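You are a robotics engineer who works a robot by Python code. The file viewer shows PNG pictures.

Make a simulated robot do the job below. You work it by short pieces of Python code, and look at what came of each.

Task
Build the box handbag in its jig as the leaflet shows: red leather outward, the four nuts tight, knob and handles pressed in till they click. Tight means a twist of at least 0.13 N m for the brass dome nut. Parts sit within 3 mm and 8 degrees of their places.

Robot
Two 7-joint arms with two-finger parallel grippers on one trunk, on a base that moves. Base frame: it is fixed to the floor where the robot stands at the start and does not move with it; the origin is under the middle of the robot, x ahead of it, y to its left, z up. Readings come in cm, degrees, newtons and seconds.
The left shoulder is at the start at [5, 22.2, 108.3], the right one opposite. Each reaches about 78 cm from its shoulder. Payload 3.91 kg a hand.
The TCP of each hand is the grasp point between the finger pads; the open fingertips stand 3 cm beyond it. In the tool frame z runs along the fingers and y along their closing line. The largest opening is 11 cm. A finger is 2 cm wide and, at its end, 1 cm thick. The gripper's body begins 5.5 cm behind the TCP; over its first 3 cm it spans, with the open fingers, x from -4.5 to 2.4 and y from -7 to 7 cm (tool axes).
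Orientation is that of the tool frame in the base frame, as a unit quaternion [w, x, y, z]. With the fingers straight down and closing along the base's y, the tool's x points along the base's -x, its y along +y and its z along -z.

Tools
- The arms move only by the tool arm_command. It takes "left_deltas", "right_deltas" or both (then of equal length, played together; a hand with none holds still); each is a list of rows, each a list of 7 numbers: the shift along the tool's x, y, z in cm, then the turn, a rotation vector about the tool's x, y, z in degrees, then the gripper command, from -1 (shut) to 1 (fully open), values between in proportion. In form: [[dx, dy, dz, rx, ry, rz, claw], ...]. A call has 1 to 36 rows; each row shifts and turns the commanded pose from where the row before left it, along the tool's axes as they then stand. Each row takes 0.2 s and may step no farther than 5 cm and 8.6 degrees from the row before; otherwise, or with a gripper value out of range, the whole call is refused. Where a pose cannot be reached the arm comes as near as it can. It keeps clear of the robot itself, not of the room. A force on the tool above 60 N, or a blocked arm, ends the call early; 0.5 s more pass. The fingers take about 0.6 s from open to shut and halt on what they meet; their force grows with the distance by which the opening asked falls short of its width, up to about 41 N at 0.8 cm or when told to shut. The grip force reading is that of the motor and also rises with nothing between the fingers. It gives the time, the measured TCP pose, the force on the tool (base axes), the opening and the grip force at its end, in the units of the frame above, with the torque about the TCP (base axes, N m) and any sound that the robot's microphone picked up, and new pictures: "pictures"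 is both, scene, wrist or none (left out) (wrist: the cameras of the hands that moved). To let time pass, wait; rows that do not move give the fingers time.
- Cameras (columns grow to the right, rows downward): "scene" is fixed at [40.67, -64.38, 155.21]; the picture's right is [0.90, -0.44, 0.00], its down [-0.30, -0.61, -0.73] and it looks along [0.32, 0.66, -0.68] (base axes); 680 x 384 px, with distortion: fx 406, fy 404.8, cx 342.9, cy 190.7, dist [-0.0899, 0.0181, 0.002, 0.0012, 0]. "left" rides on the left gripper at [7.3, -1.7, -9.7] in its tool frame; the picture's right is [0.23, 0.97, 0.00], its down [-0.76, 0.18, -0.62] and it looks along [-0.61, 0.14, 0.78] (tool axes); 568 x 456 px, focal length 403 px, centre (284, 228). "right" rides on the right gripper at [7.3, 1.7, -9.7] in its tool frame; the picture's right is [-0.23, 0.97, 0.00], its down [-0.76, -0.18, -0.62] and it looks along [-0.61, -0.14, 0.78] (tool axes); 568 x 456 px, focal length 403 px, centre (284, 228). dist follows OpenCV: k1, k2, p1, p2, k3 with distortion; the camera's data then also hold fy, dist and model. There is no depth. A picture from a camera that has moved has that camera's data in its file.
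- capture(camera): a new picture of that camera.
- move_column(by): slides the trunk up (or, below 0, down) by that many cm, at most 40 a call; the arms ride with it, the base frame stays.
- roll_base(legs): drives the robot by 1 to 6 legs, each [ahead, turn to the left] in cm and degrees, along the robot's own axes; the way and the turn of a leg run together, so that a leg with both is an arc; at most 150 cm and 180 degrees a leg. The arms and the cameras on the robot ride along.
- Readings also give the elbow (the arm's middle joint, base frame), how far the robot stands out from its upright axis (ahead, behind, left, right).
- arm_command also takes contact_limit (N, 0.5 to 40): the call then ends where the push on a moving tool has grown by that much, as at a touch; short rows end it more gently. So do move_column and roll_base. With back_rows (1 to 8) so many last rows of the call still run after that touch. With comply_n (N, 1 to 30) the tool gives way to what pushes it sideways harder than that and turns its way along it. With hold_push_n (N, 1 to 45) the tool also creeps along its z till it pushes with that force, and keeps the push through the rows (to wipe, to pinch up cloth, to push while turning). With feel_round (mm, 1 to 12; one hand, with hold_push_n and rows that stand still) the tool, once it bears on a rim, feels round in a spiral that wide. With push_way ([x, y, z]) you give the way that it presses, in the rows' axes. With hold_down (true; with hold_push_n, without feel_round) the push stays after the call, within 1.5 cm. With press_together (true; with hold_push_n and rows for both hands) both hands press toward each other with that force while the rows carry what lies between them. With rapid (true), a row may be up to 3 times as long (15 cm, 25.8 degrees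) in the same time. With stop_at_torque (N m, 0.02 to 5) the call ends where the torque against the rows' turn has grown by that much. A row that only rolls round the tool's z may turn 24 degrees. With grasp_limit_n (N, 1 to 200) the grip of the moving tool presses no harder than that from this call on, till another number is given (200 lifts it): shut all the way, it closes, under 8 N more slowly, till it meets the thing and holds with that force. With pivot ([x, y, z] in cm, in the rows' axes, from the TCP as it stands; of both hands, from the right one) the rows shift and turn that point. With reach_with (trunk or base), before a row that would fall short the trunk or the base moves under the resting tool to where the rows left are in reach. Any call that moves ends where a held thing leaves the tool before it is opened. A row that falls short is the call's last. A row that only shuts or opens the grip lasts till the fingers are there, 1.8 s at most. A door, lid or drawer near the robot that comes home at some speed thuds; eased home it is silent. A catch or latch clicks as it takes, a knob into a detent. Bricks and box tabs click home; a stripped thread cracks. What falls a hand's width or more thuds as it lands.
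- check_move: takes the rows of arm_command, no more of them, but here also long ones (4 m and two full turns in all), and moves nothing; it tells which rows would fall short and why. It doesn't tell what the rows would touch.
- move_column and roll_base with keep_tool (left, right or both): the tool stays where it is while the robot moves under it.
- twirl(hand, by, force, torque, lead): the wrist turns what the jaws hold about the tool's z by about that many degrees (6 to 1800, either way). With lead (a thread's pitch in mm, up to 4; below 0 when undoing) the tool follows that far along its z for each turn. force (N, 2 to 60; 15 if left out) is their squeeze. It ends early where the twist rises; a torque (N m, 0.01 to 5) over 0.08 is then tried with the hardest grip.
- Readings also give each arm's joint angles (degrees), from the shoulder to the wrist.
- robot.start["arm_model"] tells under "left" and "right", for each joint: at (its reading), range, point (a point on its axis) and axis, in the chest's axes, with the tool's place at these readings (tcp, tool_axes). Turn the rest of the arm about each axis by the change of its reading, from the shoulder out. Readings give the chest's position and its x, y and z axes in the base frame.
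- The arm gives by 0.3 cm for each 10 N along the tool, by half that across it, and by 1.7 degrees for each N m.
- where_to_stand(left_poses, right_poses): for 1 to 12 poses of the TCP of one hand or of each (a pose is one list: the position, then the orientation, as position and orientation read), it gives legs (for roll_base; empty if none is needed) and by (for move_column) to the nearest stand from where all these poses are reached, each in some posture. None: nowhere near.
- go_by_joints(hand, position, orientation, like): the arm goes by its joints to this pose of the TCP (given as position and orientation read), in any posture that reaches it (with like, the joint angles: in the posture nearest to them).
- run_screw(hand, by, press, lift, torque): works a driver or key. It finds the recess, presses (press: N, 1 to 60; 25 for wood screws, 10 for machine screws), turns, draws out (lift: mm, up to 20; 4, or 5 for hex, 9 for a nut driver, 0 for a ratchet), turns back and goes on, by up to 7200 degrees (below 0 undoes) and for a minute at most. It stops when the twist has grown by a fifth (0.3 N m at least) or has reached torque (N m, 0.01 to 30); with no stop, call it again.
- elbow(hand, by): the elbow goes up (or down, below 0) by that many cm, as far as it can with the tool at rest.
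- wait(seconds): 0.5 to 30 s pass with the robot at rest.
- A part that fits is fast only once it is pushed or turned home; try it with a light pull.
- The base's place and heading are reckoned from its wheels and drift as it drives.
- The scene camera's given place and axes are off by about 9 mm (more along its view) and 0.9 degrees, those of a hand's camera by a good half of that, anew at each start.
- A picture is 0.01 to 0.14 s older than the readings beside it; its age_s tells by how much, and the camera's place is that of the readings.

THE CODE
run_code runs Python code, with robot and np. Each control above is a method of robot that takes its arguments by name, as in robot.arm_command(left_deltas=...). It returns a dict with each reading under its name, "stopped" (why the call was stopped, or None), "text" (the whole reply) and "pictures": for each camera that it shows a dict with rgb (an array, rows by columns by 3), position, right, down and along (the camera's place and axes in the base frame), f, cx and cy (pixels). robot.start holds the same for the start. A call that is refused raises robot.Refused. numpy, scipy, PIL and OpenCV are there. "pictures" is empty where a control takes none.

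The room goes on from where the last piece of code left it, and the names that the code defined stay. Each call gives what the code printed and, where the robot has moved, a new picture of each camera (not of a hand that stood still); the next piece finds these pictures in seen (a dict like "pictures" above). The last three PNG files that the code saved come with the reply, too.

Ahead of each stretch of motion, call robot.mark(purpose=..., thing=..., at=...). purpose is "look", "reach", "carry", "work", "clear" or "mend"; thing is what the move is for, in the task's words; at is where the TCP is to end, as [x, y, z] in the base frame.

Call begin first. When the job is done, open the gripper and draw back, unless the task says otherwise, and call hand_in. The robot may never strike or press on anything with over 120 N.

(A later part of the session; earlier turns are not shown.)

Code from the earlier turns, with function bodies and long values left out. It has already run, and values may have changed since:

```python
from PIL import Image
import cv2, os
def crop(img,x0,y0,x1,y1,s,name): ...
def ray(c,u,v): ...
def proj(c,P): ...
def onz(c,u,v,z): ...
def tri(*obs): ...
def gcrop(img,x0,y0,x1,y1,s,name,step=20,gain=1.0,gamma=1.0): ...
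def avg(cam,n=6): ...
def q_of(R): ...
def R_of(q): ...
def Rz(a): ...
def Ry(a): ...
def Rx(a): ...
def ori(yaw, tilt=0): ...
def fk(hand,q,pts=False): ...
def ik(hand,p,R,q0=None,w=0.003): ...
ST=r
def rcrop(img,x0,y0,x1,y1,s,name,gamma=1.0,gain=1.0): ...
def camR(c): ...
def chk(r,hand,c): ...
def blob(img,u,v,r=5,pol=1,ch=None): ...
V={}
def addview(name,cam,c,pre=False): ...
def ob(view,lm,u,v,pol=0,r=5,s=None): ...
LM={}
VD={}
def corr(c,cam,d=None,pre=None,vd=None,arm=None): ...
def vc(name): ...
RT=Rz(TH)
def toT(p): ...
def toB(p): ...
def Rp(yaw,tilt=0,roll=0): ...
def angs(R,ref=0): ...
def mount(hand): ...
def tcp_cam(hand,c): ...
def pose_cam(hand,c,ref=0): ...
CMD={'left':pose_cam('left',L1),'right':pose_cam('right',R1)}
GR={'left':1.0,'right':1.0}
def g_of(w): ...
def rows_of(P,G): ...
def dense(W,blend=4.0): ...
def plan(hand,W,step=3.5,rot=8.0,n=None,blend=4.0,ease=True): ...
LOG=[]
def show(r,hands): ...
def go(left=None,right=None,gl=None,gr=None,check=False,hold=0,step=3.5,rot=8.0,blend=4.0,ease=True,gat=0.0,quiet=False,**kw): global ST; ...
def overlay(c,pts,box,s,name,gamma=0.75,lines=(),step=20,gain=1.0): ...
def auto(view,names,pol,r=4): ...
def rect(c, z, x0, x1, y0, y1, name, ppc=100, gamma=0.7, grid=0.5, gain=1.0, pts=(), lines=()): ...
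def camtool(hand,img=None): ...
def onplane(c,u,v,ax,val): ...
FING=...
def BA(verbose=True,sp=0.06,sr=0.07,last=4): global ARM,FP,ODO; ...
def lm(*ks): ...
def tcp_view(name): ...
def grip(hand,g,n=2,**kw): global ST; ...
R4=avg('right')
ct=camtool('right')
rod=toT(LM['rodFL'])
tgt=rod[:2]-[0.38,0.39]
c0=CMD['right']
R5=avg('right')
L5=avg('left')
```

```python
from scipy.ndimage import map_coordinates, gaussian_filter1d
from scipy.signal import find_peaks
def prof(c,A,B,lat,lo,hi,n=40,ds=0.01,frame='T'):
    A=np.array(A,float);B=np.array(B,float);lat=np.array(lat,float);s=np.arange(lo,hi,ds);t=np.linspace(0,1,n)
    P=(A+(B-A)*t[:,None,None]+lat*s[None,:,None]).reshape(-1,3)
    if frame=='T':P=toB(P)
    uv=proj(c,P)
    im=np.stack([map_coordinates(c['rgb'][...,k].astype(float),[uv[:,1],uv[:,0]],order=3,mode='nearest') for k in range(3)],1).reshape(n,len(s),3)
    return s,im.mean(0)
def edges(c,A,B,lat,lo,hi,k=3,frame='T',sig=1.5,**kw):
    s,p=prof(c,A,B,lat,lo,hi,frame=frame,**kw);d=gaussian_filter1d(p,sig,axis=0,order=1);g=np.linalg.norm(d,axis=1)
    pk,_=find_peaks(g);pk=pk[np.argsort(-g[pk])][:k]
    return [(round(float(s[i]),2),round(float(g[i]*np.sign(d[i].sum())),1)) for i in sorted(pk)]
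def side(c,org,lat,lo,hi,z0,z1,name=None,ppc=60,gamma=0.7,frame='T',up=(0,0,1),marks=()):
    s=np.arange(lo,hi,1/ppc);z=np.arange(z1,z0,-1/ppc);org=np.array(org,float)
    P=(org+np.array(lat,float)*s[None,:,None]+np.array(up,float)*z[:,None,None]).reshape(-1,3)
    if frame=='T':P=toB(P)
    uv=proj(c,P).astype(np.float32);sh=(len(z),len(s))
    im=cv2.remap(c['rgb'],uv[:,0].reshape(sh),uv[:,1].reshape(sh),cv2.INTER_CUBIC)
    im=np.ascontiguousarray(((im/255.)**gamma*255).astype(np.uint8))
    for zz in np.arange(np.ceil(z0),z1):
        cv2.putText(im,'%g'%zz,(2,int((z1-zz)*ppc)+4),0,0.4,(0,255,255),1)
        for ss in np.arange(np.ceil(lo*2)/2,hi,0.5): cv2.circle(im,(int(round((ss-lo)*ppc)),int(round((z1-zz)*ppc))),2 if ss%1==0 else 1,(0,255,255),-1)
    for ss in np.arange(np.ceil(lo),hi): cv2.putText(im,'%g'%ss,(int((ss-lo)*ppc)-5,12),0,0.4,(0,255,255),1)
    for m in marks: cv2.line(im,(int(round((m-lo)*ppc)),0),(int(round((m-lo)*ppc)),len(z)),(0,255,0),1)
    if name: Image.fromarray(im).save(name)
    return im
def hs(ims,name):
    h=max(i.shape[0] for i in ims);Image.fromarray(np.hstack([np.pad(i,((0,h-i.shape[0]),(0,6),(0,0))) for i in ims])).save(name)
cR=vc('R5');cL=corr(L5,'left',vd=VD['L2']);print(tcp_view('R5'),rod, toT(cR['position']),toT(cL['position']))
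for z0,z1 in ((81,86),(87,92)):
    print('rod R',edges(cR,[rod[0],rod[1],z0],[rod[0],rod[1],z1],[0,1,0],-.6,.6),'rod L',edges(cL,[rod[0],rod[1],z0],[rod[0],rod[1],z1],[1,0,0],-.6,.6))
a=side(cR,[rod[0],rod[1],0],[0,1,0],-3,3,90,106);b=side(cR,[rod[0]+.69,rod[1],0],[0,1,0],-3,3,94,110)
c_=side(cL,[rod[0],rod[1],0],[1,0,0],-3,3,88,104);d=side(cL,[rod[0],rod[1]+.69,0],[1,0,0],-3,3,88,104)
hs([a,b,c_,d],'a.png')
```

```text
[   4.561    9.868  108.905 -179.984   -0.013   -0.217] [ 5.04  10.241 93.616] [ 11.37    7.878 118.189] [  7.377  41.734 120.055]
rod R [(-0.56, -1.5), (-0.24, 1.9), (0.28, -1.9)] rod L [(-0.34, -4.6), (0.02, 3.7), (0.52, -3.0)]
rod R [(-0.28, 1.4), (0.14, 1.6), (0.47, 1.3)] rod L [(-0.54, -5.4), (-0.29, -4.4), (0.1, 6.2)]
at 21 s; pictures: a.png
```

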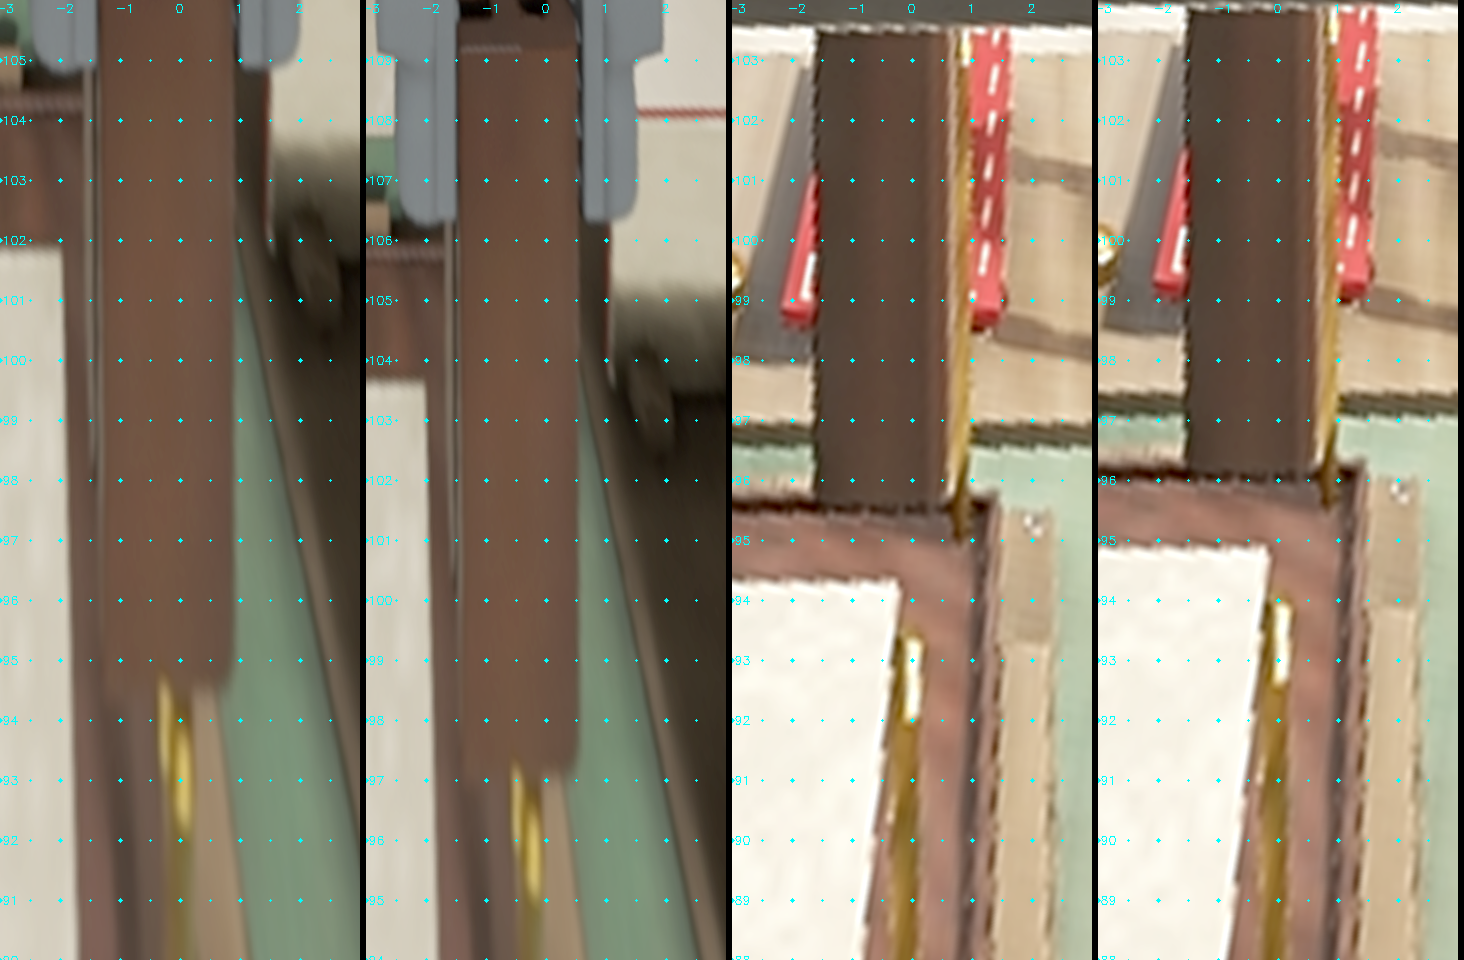

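```python
c0=CMD['right'].copy()
r=go(right=[[c0[0]-0.02,c0[1]-0.06,104.5,-180]],step=1.0,contact_limit=5)
L6=avg('left',3);R6=avg('right',3)
cL=corr(L6,'left',vd=VD['L2'])
hs([side(cL,[rod[0],rod[1]+.69,0],[1,0,0],-3,3,86,102),side(corr(R6,'right'),[rod[0]+.69,rod[1],0],[0,1,0],-3,3,86,102)],'a.png')
```

```text
right cmd [   4.64    9.79  104.5  -180.      0.      0.  ] read [   4.94    9.77  105.07 -179.95   -0.14   -0.33] F [-0.8 -0.5  0.5] M [-0.   -0.01 -0.02] w 2.11 gf 41.5 q [115.0, -0.9, -102.0, 84.1, -63.5, 81.0, 80.6]
     cam [   4.64    9.85  105.   -179.84   -0.06   -0.2 ]
  t 23.8 stopped: stopped in row 7 (right hand): the force on the tool changed by as much as was asked; the commanded pose now lies on the row's line, as far along as the tool got ["right joints allow a turn about the tool's z of: [120.0, -250.0]", "stopped in row 7 (right hand): the force on the tool changed by as much as was asked; the commanded pose now lies on the row's line, as far along as the tool got"] chest z 115.32
at 24 s; pictures: scene, right, a.png
```

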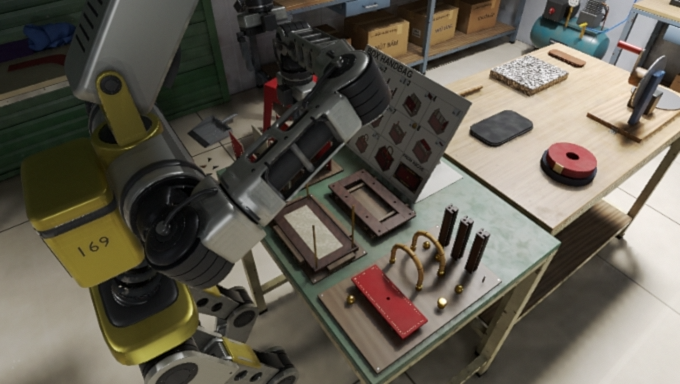

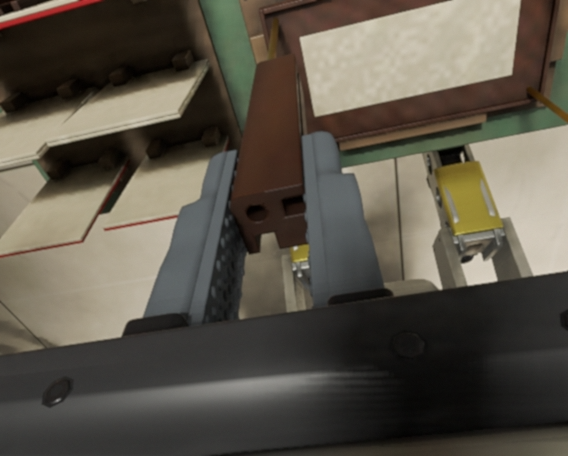

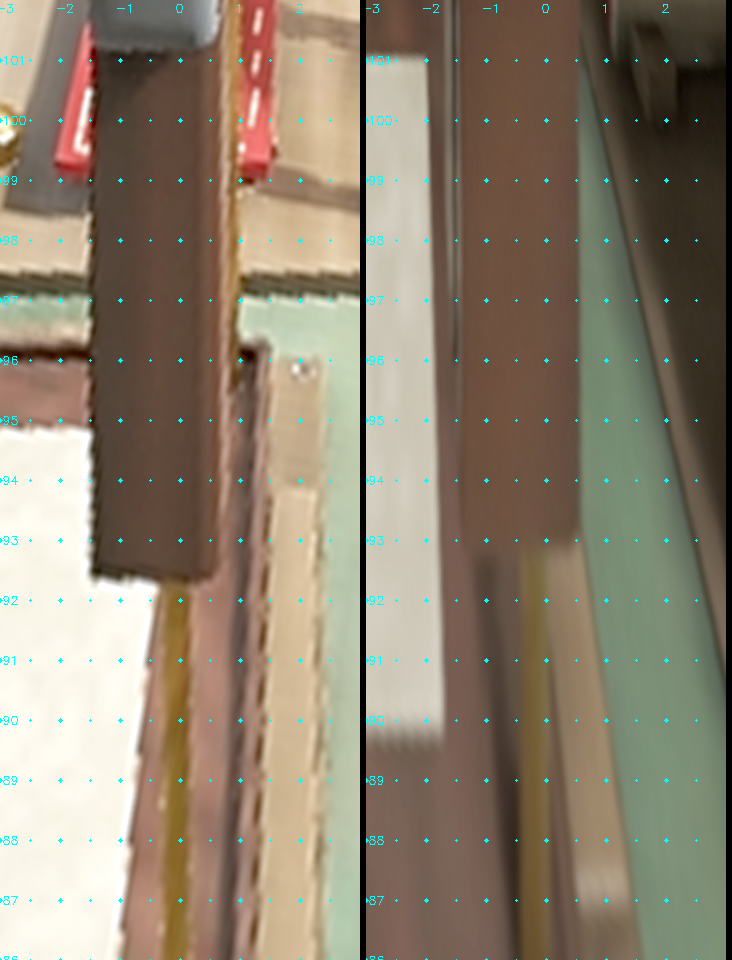

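```python
def meas(h,r=None):
    r=r or ST
    m=np.r_[toT(r[h+'_position']),angs(R_of(r[h+'_orientation']),CMD[h][3])]
    if h in r['pictures']: m=0.35*m+0.65*pose_cam(h,r['pictures'][h],CMD[h][3])
    return m
def go(left=None,right=None,gl=None,gr=None,check=False,hold=0,step=3.5,rot=8.0,blend=4.0,ease=True,gat=0.0,quiet=False,**kw):
    global ST
    Ws={h:w for h,w in (('left',left),('right',right)) if w is not None};gs={'left':gl,'right':gr}
    n=max(len(plan(h,w,step,rot,None,blend,ease))-1 for h,w in Ws.items())
    args={};PP={}
    for h,w in Ws.items():
        P=plan(h,w,step,rot,n,blend,ease);P=np.vstack([P]+[P[-1:]]*hold);PP[h]=P
        G=[GR[h] if (gs[h] is None or i<gat*n) else gs[h] for i in range(len(P)-1)]
        args[h+'_deltas']=rows_of(P,G)
    if check:
        print('rows',n+hold,robot.check_move(**args)['text']);return PP
    r=robot.arm_command(**args,pictures='wrist',**kw);ST=r
    for h in Ws:
        CMD[h]=PP[h][-1].copy()
        if gs[h] is not None: GR[h]=gs[h]
        if r['stopped']:
            m=meas(h,r);P=PP[h];D=np.vstack([a+(b-a)*np.linspace(0,1,50)[:,None] for a,b in zip(P[:-1],P[1:])])
            CMD[h]=D[np.argmin(np.linalg.norm((D-m)*[1,1,1,.3,.3,.3],axis=1))].copy()
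    if not quiet: show(r,Ws)
    return r
def show(r,hands):
    for h in hands:
        R=R_of(r[h+'_orientation']);m=np.r_[toT(r[h+'_position']),angs(R,CMD[h][3])]
        print(h,'cmd',CMD[h].round(2),'read',m.round(2),'F',(np.array(r[h+'_ft_force'])@RT).round(1),'M',(np.array(r[h+'_moment'])@RT).round(2),'w',r[h+'_grip_width'],'gf',r[h+'_grip_force'],'q',np.round(r[h+'_joint angles']).astype(int).tolist())
        if h in r['pictures']:
            pc=pose_cam(h,r['pictures'][h],CMD[h][3]);print('     cam',pc.round(2));LOG.append((h,CMD[h].copy(),m,pc))
    ex=[l for l in r['text'].split('\n') if not l.startswith(('left_','right_','time','trunk','robot x','stands','chest','left joints','right joints'))]
    print('  t',r['time'],ex)
CMD['right'][2]=105.05
c0=CMD['right'].copy()
r=go(right=[[c0[0],c0[1],92.0,-180]],step=1.0,contact_limit=12,hold=2)
L6=avg('left',3);R6=avg('right',3)
cL=corr(L6,'left',vd=VD['L2'])
hs([side(cL,[rod[0],rod[1]+.69,0],[1,0,0],-3,3,78,95),side(corr(R6,'right'),[rod[0]+.69,rod[1],0],[0,1,0],-3,3,78,95)],'a.png')
```

```text
right cmd [   4.64    9.79  105.05 -180.      0.      0.  ] read [   4.84    9.81  105.01 -179.95   -0.14   -0.33] F [-0.8  0.1  1.1] M [-0.01 -0.04  0.02] w 2.11 gf 41.0 q [115, -1, -102, 84, -64, 81, 81]
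     cam [   4.62    9.87  105.07 -179.74    0.     -0.28]
  t 25.0 ["stopped in row 3 (right hand): the force on the tool changed by as much as was asked; the commanded pose now lies on the row's line, as far along as the tool got"]
at 25 s; pictures: scene, a.png
```

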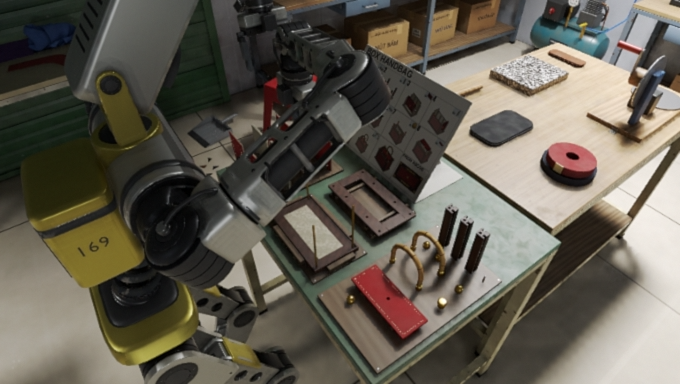

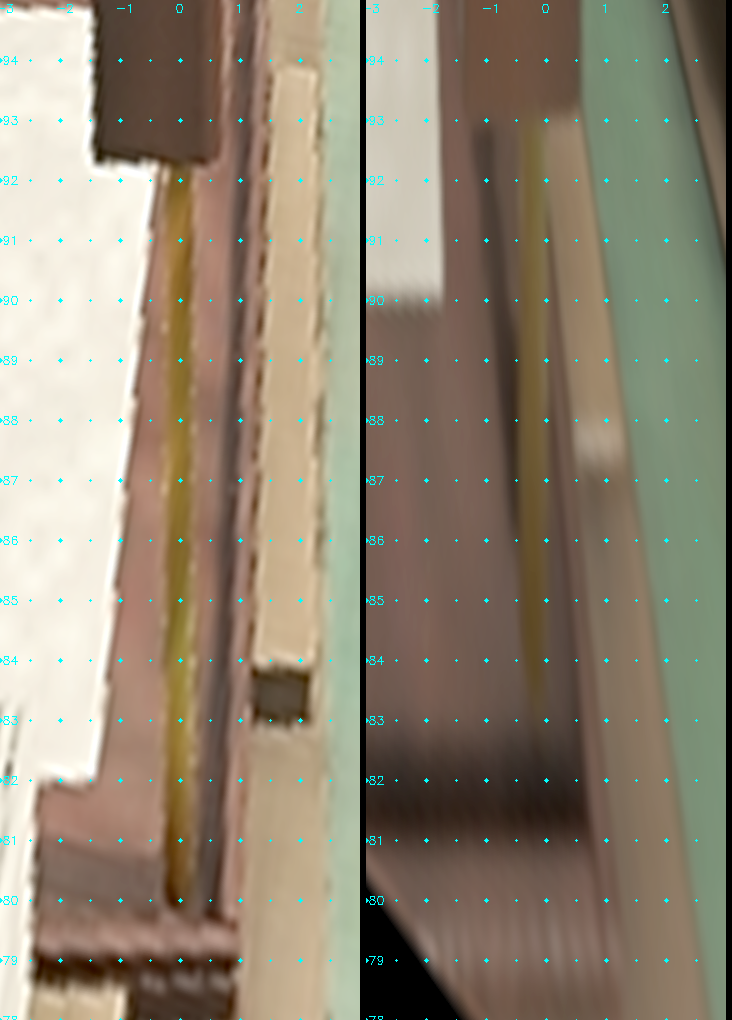

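```python
def push(hand,N,n=3,rows=None,**kw):
    global ST
    before=meas(hand) 
    r=robot.arm_command(**{hand+'_deltas':rows or [[0,0,0,0,0,0,GR[hand]]]*n},pictures='wrist',hold_push_n=N,**kw);ST=r
    m=meas(hand,r);CMD[hand]=m.copy();show(r,[hand]);print('  moved',(m-before).round(2));return r
robot.mark(purpose="work",thing="corner post onto the far-left rod",at=toB([4.64,9.8,92.3]).round(1).tolist())
r=push('right',8,feel_round=3)
L6=avg('left',3);R6=avg('right',3)
cL=corr(L6,'left',vd=VD['L2'])
hs([side(cL,[rod[0],rod[1]+.69,0],[1,0,0],-3,3,78,95),side(corr(R6,'right'),[rod[0]+.69,rod[1],0],[0,1,0],-3,3,78,95)],'a.png')
```

```text
right cmd [   4.62    9.78   96.9  -179.81    0.46   -0.81] read [   4.82    9.73   96.94 -179.84    0.51   -0.84] F [-0.4 -0.2 -0.7] M [-0.03 -0.01 -0.02] w 2.11 gf 41.2 q [108, -2, -108, 87, -70, 73, 83]
     cam [   4.51    9.82   96.88 -179.8     0.43   -0.79]
  t 35.0 ['the right tool went since the first touch: [-0.02, -0.07, -8.04]']
  moved [-0.07 -0.06 -8.15  0.    0.51 -0.51]
at 35 s; pictures: scene, right, a.png
```

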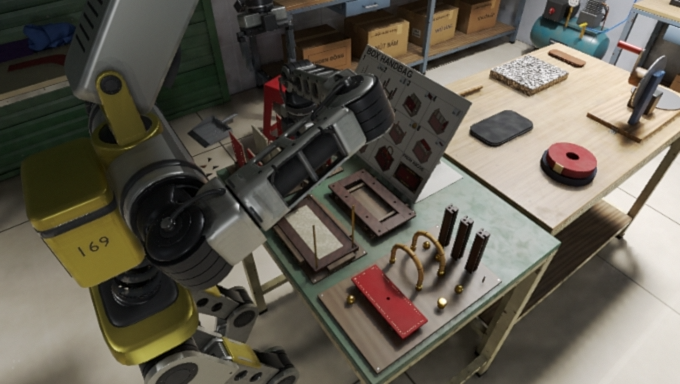

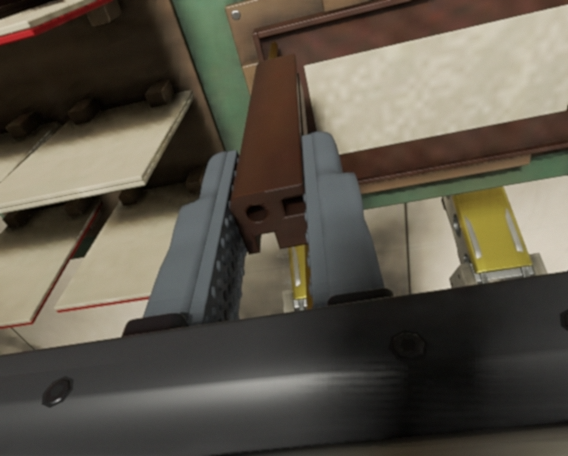

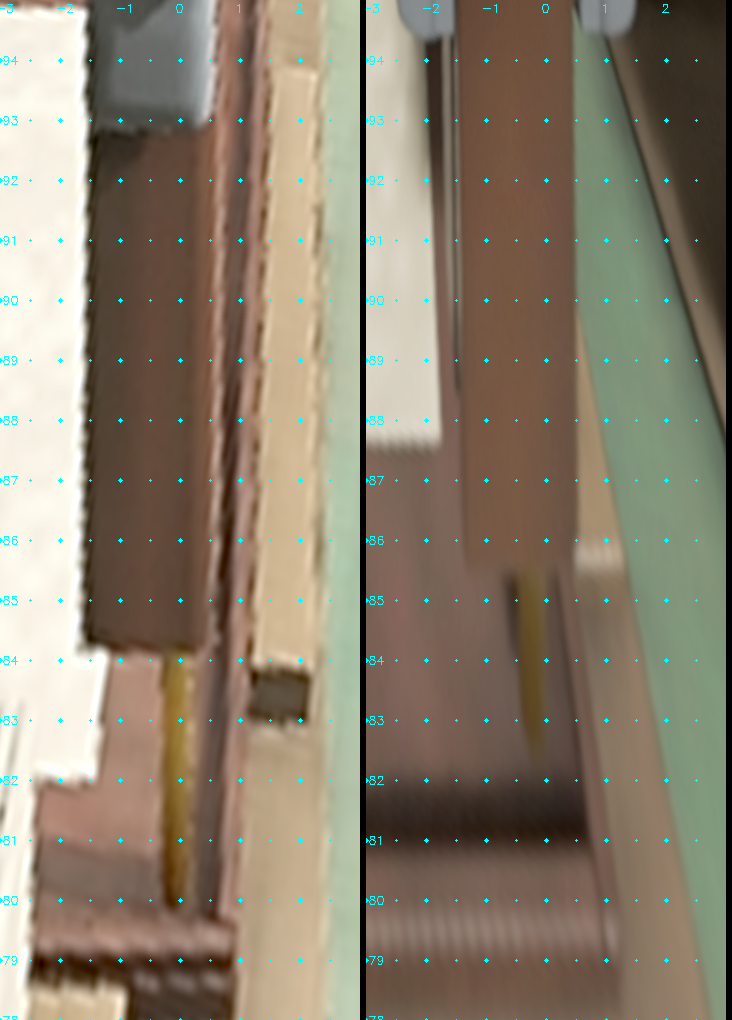

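```python
c0=CMD['right'].copy()
r=go(right=[[c0[0]+0.02,c0[1]+0.02,91.9,-180,0.15,-0.45]],step=1.0,contact_limit=8,hold=2)
L6=avg('left',3);R6=avg('right',3)
cL=corr(L6,'left',vd=VD['L2'])
hs([side(cL,[rod[0],rod[1]+.69,0],[1,0,0],-3,3,78,95),side(corr(R6,'right'),[rod[0]+.69,rod[1],0],[0,1,0],-3,3,78,95)],'a.png')
```

```text
right cmd [   4.64    9.8    91.9  -180.      0.15   -0.45] read [   4.85    9.66   92.09 -179.72    0.42   -0.49] F [-0.  -1.   5.2] M [-0.16 -0.03 -0.01] w 2.11 gf 41.2 q [103, -3, -112, 86, -74, 68, 84]
     cam [   4.68    9.82   92.12 -180.07    0.41   -0.49]
  t 37.6 []
at 38 s; pictures: scene, right, a.png
```

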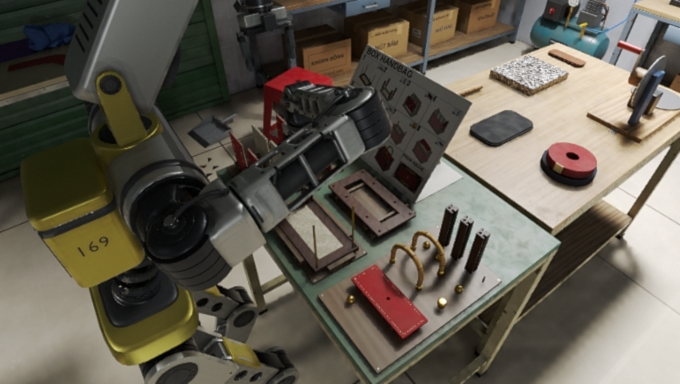

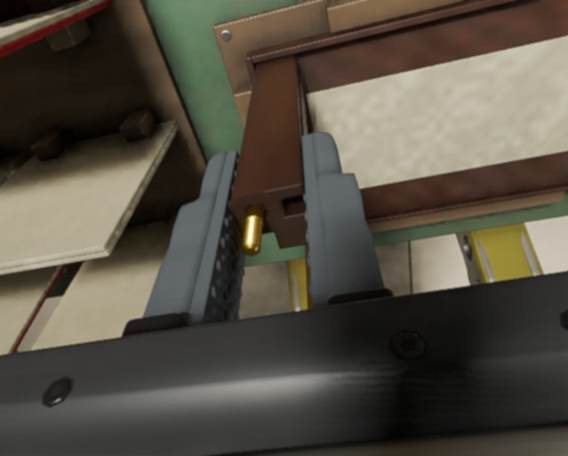

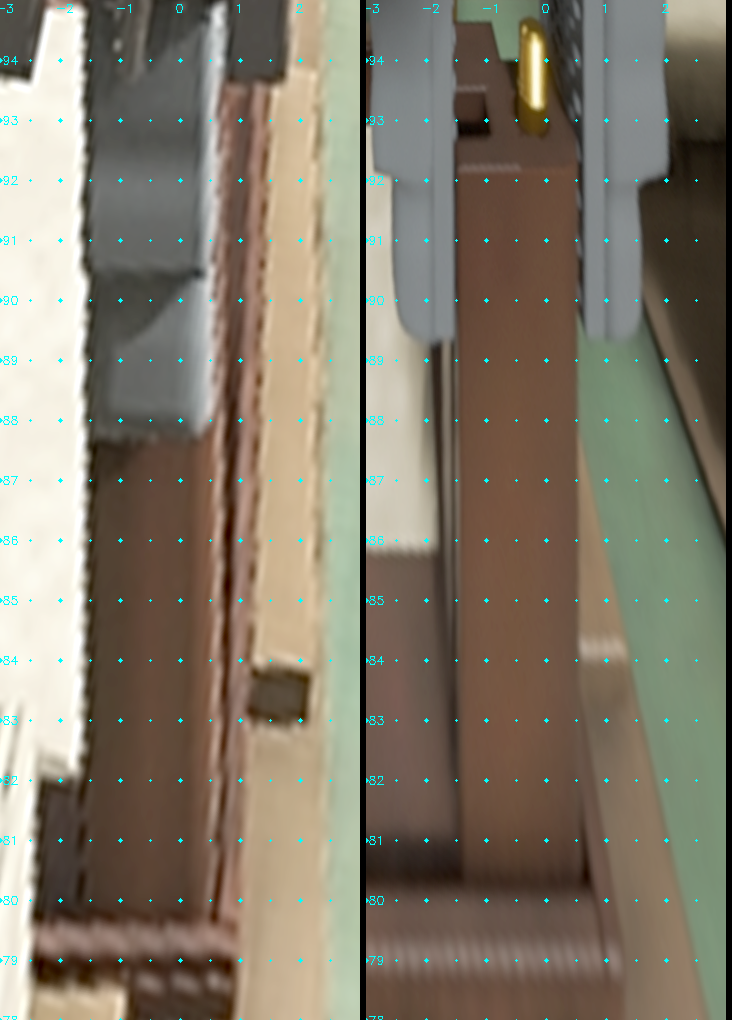

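```python
R6=avg('right',5);addview('R6','right',R6)
gcrop(R6['rgb'],200,10,330,270,5,'a.png',gamma=0.7,step=10)
robot.mark(purpose="clear",thing="corner post",at=toB([4.6,9.8,100]).round(1).tolist())
r=grip('right',g_of(4.4),1)
robot.mark(purpose="reach",thing="second corner post",at=toB([23.8,-30.1,91.1]).round(1).tolist())
c0=CMD['right'].copy()
r=go(right=[[c0[0],c0[1],101,-180],[23.82,-30.1,100,-90.15],[23.82,-30.1,91.1,-90.15]],blend=3.5)
R7=avg('right',4)
gcrop(R7['rgb'],160,10,400,300,4,'b.png',gamma=0.7,step=10)
```

```text
right cmd [   4.64    9.8    91.9  -180.      0.15   -0.45] read [   4.86    9.65   92.09 -179.72    0.42   -0.49] F [-0.1  0.3 -0.4] M [-0.03  0.    0.01] w 4.41 gf 0.2 q [103, -3, -112, 86, -74, 68, 84]
     cam [   4.69    9.81   92.12 -180.04    0.4    -0.45]
  t 38.6 []
right cmd [ 23.82 -30.1   91.1  -90.15   0.     0.  ] read [ 23.79 -30.26  90.99 -90.23  -0.15   0.17] F [-0.7 -0.  -0.3] M [-0.01  0.02 -0.02] w 4.41 gf 0.0 q [91, 37, -105, 56, -81, 79, -72]
     cam [ 23.73 -30.13  91.13 -90.33  -0.17   0.12]
  t 42.9 []
at 43 s; pictures: scene, right, a.png, b.png
```

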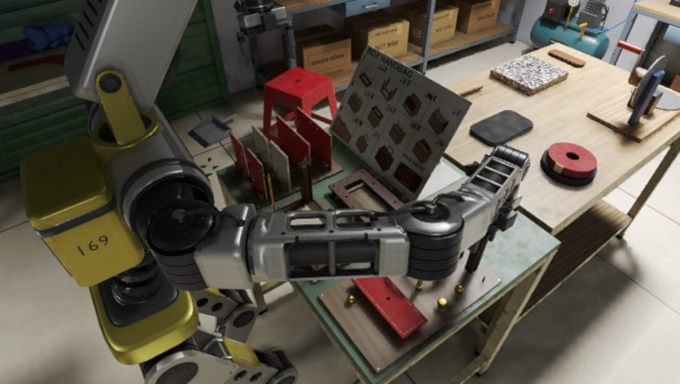

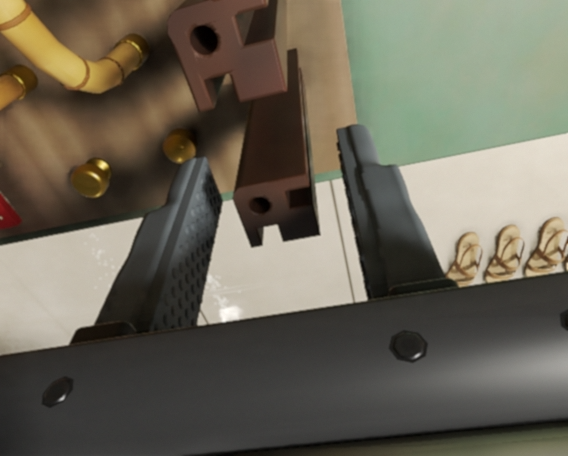

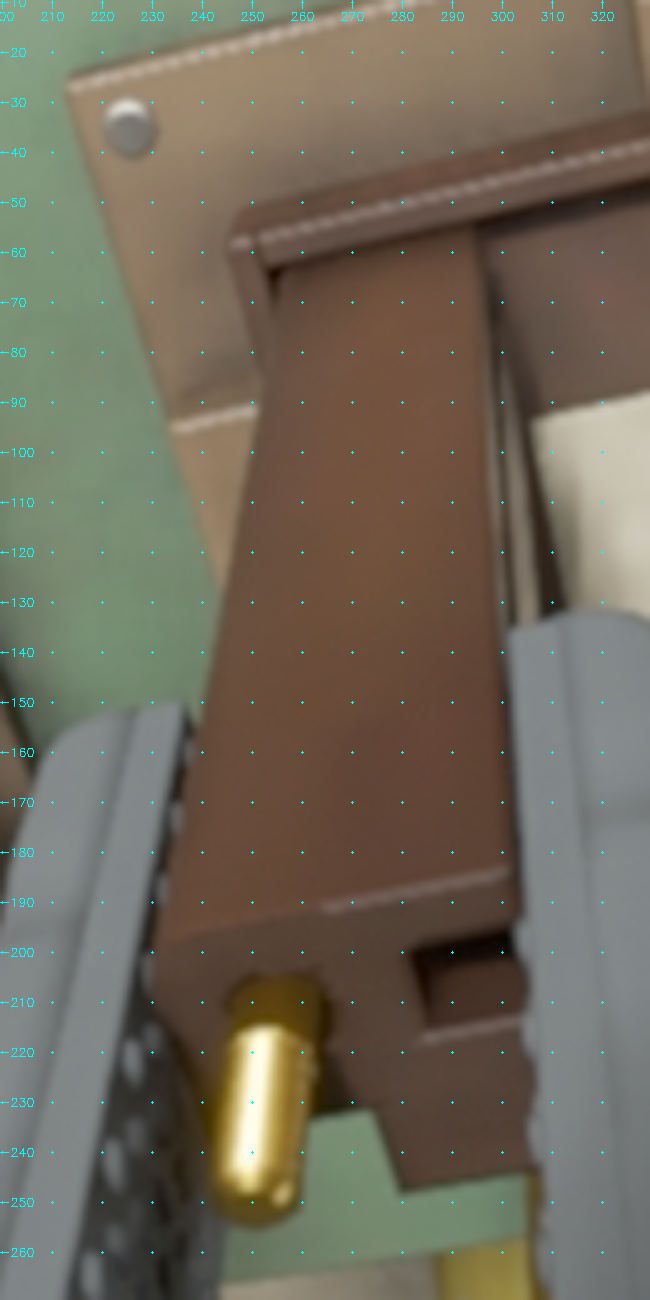

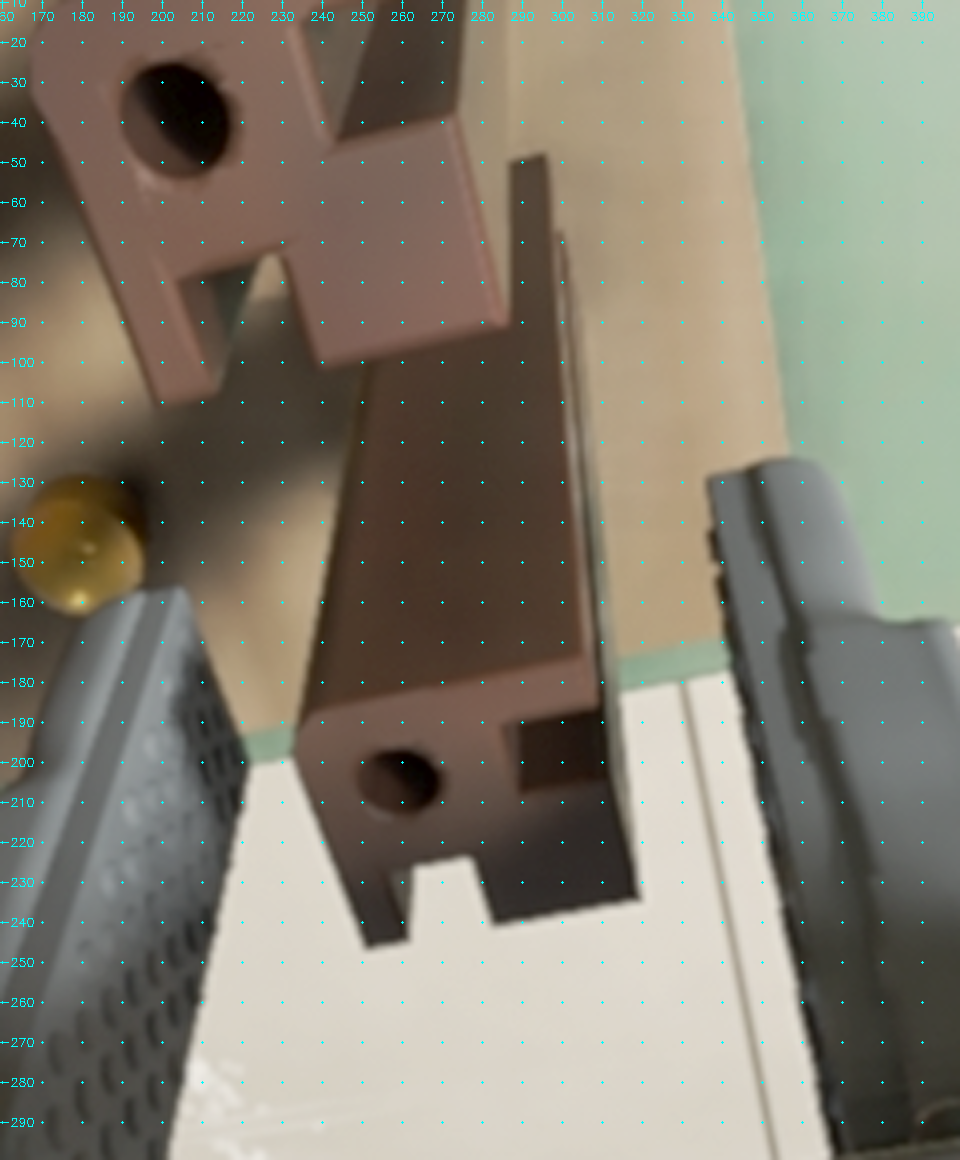

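```python
addview('R7','right',R7);ob('R7','p3',259.3,204.8,s=0.6);ob('R7','p2',203.3,39.3,s=0.8)
ob('R6','jFL',225.3,35.3,s=0.6);ob('R6','rodFL',251,249.5,s=2)
ob('R5','botFL',277.5,8,s=1.5)
ct=camtool('right')
for z in (-0.2,0,0.2):
    a=onplane(ct,259.3,204.8,2,z);b=onplane(ct,203.3,39.3,2,z);print(z,a,b,np.linalg.norm(a-b),[onplane(ct,u,v,2,z)[:2].round(2) for u,v in ((251,246),(319.5,234),(306,173))])
print(onplane(ct,296,48,2,12.8))
r=grip('right',-1,3)
R8=avg('right',4)
robot.mark(purpose="carry",thing="second corner post to the near-left rod",at=toB([-4.6,9.9,92.1]).round(1).tolist())
c0=CMD['right'];rod=toT(LM['rodNL'])
r=go(right=[[c0[0],c0[1],108.5,-90.15],[rod[0]+0.35,rod[1]-0.40,108.3,-90]],blend=4.5)
R9=avg('right');addview('R9','right',R9)
overlay(vc('R9'),LM,(130,0,450,300),3.5,'a.png')
```

```text
-0.2 [ 0.714 -0.21  -0.2  ] [ 5.087 -0.227 -0.2  ] 4.372379478771017 [array([-0.69, -0.85]), array([-0.69,  1.23]), array([1.42, 1.24])]
0 [ 0.58  -0.258  0.   ] [ 5.049 -0.275  0.   ] 4.468579012185885 [array([-0.85, -0.91]), array([-0.85,  1.21]), array([1.3 , 1.23])]
0.2 [ 0.446 -0.306  0.2  ] [ 5.011 -0.323  0.2  ] 4.564778545600755 [array([-1.02, -0.98]), array([-1.02,  1.19]), array([1.18, 1.21])]
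[ 1.133  1.174 12.8  ]
right cmd [ 23.82 -30.1   91.1  -90.15   0.     0.  ] read [ 23.79 -30.27  91.   -90.23  -0.15   0.17] F [-0.6  0.4 -0.5] M [ 0.04 -0.02  0.02] w 2.14 gf 41.1 q [91, 37, -105, 56, -81, 79, -71]
     cam [ 23.73 -30.14  91.14 -90.34  -0.16   0.15]
  t 43.9 []
right cmd [ -4.59   9.91 108.3  -90.     0.     0.  ] read [ -4.62   9.88 108.46 -90.23  -0.08   0.09] F [-0.5  0.6 -0.8] M [ 0.01 -0.    0.  ] w 2.09 gf 41.0 q [120, 0, -93, 100, -61, 83, 8]
     cam [ -4.86   9.98 108.41 -90.39  -0.04   0.16]
  t 48.5 []
at 49 s; pictures: scene, right, a.png
```

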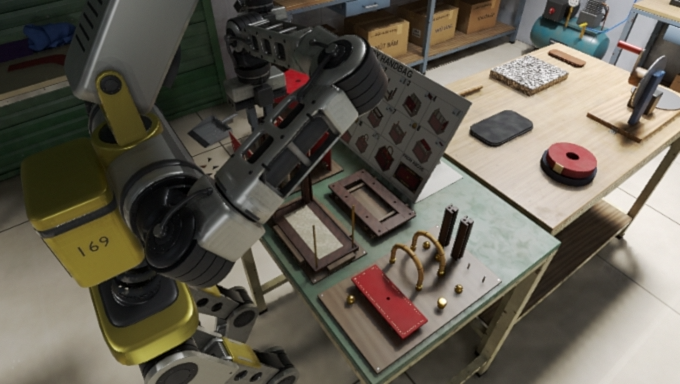

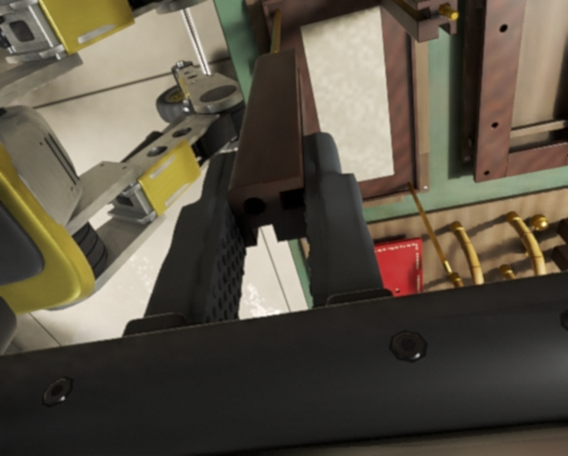

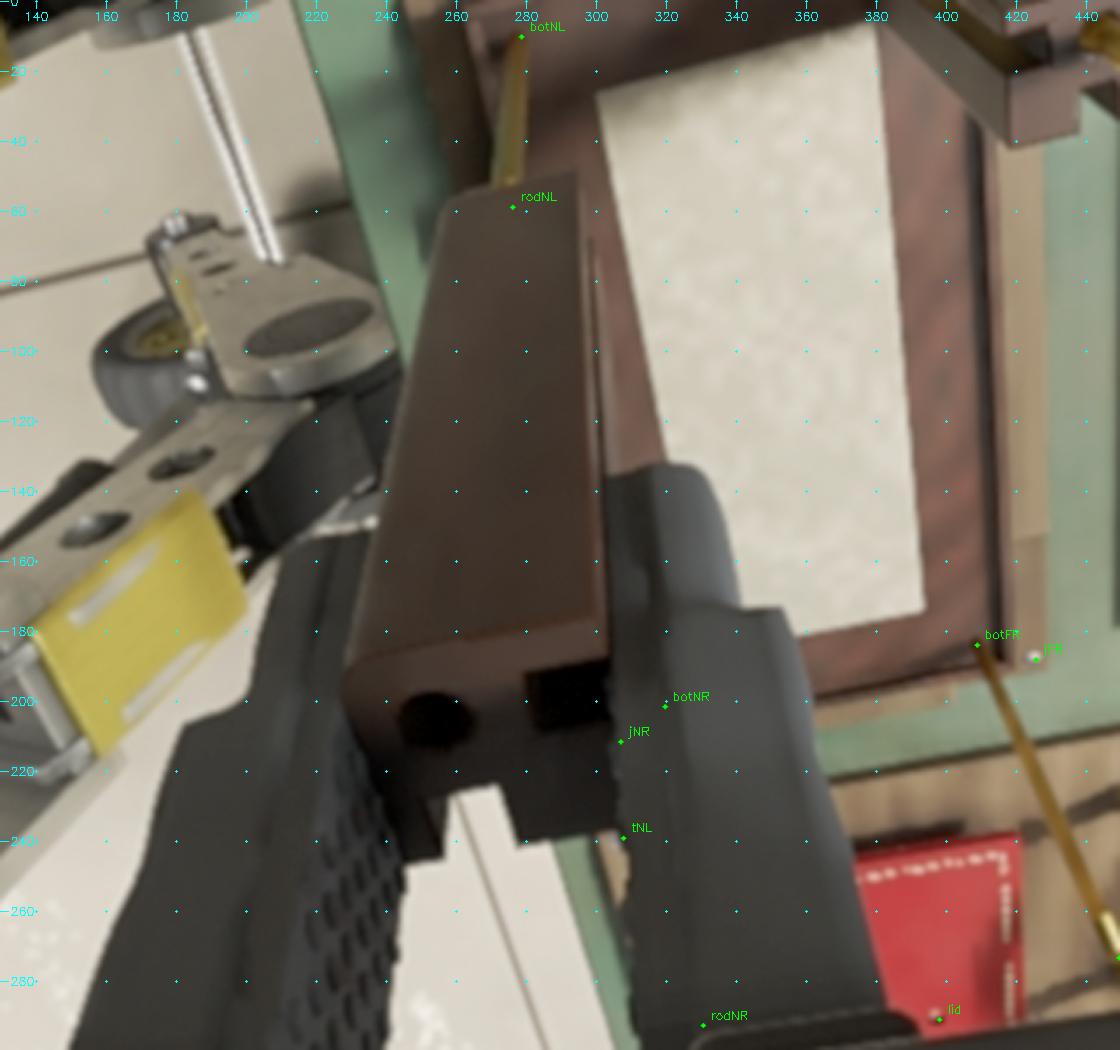

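```python
gcrop(R9['rgb'],250,0,310,70,10,'a.png',gamma=0.6,step=10)
gcrop(R9['rgb'],400,0,540,300,4,'b.png',gamma=0.7,step=10)
c=vc('R9')
for k in ('fNL','fhNL','fhNR','fNR','rodFL','rodFR'): print(k,proj(c,LM[k]))
```

```text
fNL [[506.079 -46.867]]
fhNL [[504.419  27.728]]
fhNR [[495.518 124.694]]
fNR [[487.317 172.595]]
rodFL [[456.367  14.327]]
rodFR [[449.31  273.191]]
at 49 s; pictures: a.png, b.png
```

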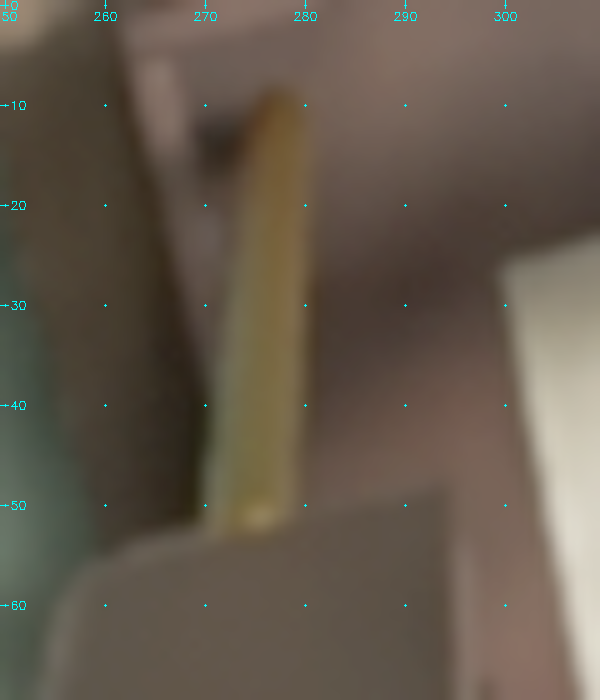

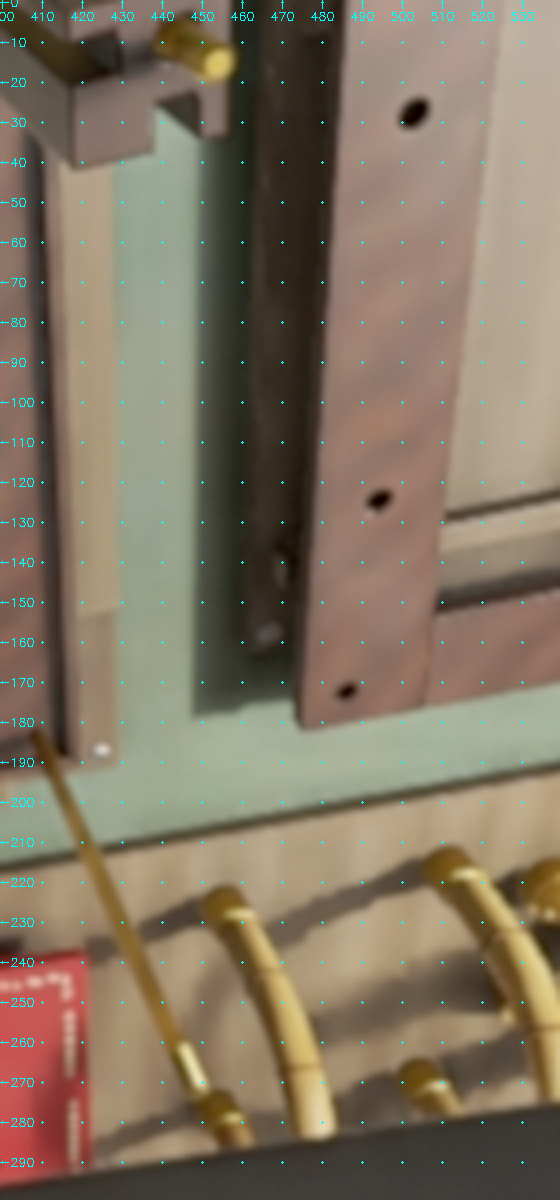

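```python
for k,(u,v) in dict(fhNL=(502.8,27.3),fhNR=(494,124.2),fNR=(486,172.3)).items(): ob('R9',k,u,v,-1,6)
ob('R9','jFR',425,186.7,s=0.4);ob('R9','rodFL',453.8,14.8,s=1.0);ob('R9','rodFR',449.3,271,s=1.0);ob('R9','botNL',277.3,10.3,s=0.6);ob('R9','botFR',408,183,s=1.0)
sd=BA(last=4)
lm('p1','p2','rodNL','rodNR','rodFL','rodFR','botFL')
def toolpt(view,p):
    v=V[view];c=vc(view);ct=camtool(v['cam']);R=camR(c)@camR(ct).T;return toT(c['position']+R@(np.array(p)-ct['position']))
def post_bottom(u,v,L=12.65):
    p=onplane(camtool('right'),u,v,2,L);return p+[-0.68,-1.47,0]
rod=toT(LM['rodNL']);cR=vc('R9')
print('rod edges',edges(cR,[rod[0],rod[1],88],[rod[0],rod[1],91],[1,0,0],-.6,.6))
hb=post_bottom(293.6,48.0);print('hole tool',hb,'T',toolpt('R9',hb),'rod',rod, tcp_view('R9'))
hb1=post_bottom(293.3,54.0);print('ref post1',hb1,toolpt('R6',hb1),toolpt('R5',hb1),toT(LM['botFL']))
```

```text
scene [-0.225 -0.343  0.863 -0.119  0.505  0.823] +- [0.259 0.288 0.175 0.157 0.143 0.111]
left [ 0.121 -0.147 -0.444  0.298 -0.175  0.212] +- [0.03  0.047 0.059 0.09  0.086 0.083]
right [ 0.369  0.078  0.569 -0.005 -0.269 -0.031] +- [0.027 0.043 0.056 0.08  0.086 0.068]
arm [-0.041 -0.018 -0.013] fp [0.935 2.969] cost 49.72717714440088
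R5 rms 0.19 [-0.006 -0.     0.001 -0.     0.005  0.   ] []
R6 rms 0.36 [ 0.061 -0.03  -0.011 -0.01  -0.036 -0.001] []
R7 rms 0.03 [-0.     0.015 -0.011  0.005 -0.    -0.001] []
R9 rms 0.39 [ 0.015  0.011  0.047 -0.028 -0.019 -0.008] []
Fright rms 0.63 None [(6, [-1.5, 0.3])]
Fleft rms 0.32 None []
p1 [ 23.48 -20.61  91.02] [0.06 0.05 0.1 ]
p2 [ 23.46 -25.08  91.03] [0.04 0.05 0.09]
rodNL [-5.01 10.3  93.6 ] [0.08 0.07 0.09]
rodNR [-5.19 -9.8  93.59] [0.11 0.11 0.1 ]
rodFL [ 4.99 10.24 93.58] [0.05 0.04 0.09]
rodFR [ 4.93 -9.75 93.58] [0.06 0.06 0.09]
botFL [ 4.96 10.25 79.65] [0.05 0.05 0.12]
rod edges [(-0.35, 4.9), (-0.18, -0.8), (0.26, -3.8)]
hole tool [ 0.528 -0.409 12.65 ] T [-5.203 10.513 95.809] rod [-5.005 10.301 93.597] [ -4.837   9.98  108.46  -90.402  -0.009   0.18 ]
ref post1 [ 0.245 -0.487 12.65 ] [ 4.902 10.368 79.455] [ 4.8   10.404 96.259] [ 4.956 10.252 79.649]
at 49 s; pictures: none, as the robot has not moved
```

```python
def post_down(dx,dy,yaw):
    c0=CMD['right'].copy();x,y=c0[0]+dx,c0[1]+dy
    r=go(right=[[x,y,107,yaw],[x,y,91.8,yaw]],step=1.0,blend=0.5,contact_limit=5)
    if meas('right')[2]>100:
        r=push('right',8,feel_round=3)
        c0=CMD['right'].copy()
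        if c0[2]<100: r=go(right=[[c0[0],c0[1],91.8,yaw,c0[4]*0.4,c0[5]*0.4]],step=1.0,contact_limit=7,hold=2)
    return r
robot.mark(purpose="work",thing="second corner post onto the near-left rod",at=toB([-4.55,9.7,92.1]).round(1).tolist())
r=post_down(0.05,-0.25,-90)
R10=avg('right',4);gcrop(R10['rgb'],200,10,330,270,4,'a.png',gamma=0.6,step=10)
```

```text
right cmd [ -4.54   9.66 105.01 -90.     0.     0.  ] read [ -4.46   9.45 105.   -90.23  -0.15   0.17] F [ 0.3 -0.3  0.7] M [0.01 0.01 0.  ] w 2.09 gf 41.6 q [117, 0, -96, 102, -65, 79, 9]
     cam [ -4.75   9.48 105.01 -90.29  -0.09   0.08]
  t 50.8 ["stopped in row 6 (right hand): the force on the tool changed by as much as was asked; the commanded pose now lies on the row's line, as far along as the tool got"]
right cmd [ -4.63   9.52  97.05 -89.94  -0.7   -0.13] read [ -4.47   9.46  97.04 -89.91  -0.66  -0.12] F [-0.8  0.5 -0.3] M [0.02 0.01 0.  ] w 2.09 gf 41.1 q [109, -2, -104, 105, -74, 71, 12]
     cam [ -4.71   9.55  97.05 -89.95  -0.72  -0.14]
  t 60.9 ['the right tool went since the first touch: [-0.12, -0.03, -7.97]']
  moved [ 0.02  0.04 -7.96  0.34 -0.59 -0.24]
right cmd [ -4.63   9.52  92.13 -90.    -0.31  -0.06] read [ -4.54   9.52  92.18 -90.15  -0.49   0.03] F [-0.5 -0.2  1.1] M [-0.06 -0.    0.04] w 2.09 gf 41.3 q [105, -4, -110, 105, -80, 66, 14]
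     cam [ -4.7    9.5   92.1  -90.29  -0.65  -0.15]
  t 64.0 ["stopped in row 9 (right hand): the force on the tool changed by as much as was asked; the commanded pose now lies on the row's line, as far along as the tool got"]
at 64 s; pictures: scene, right, a.png
```

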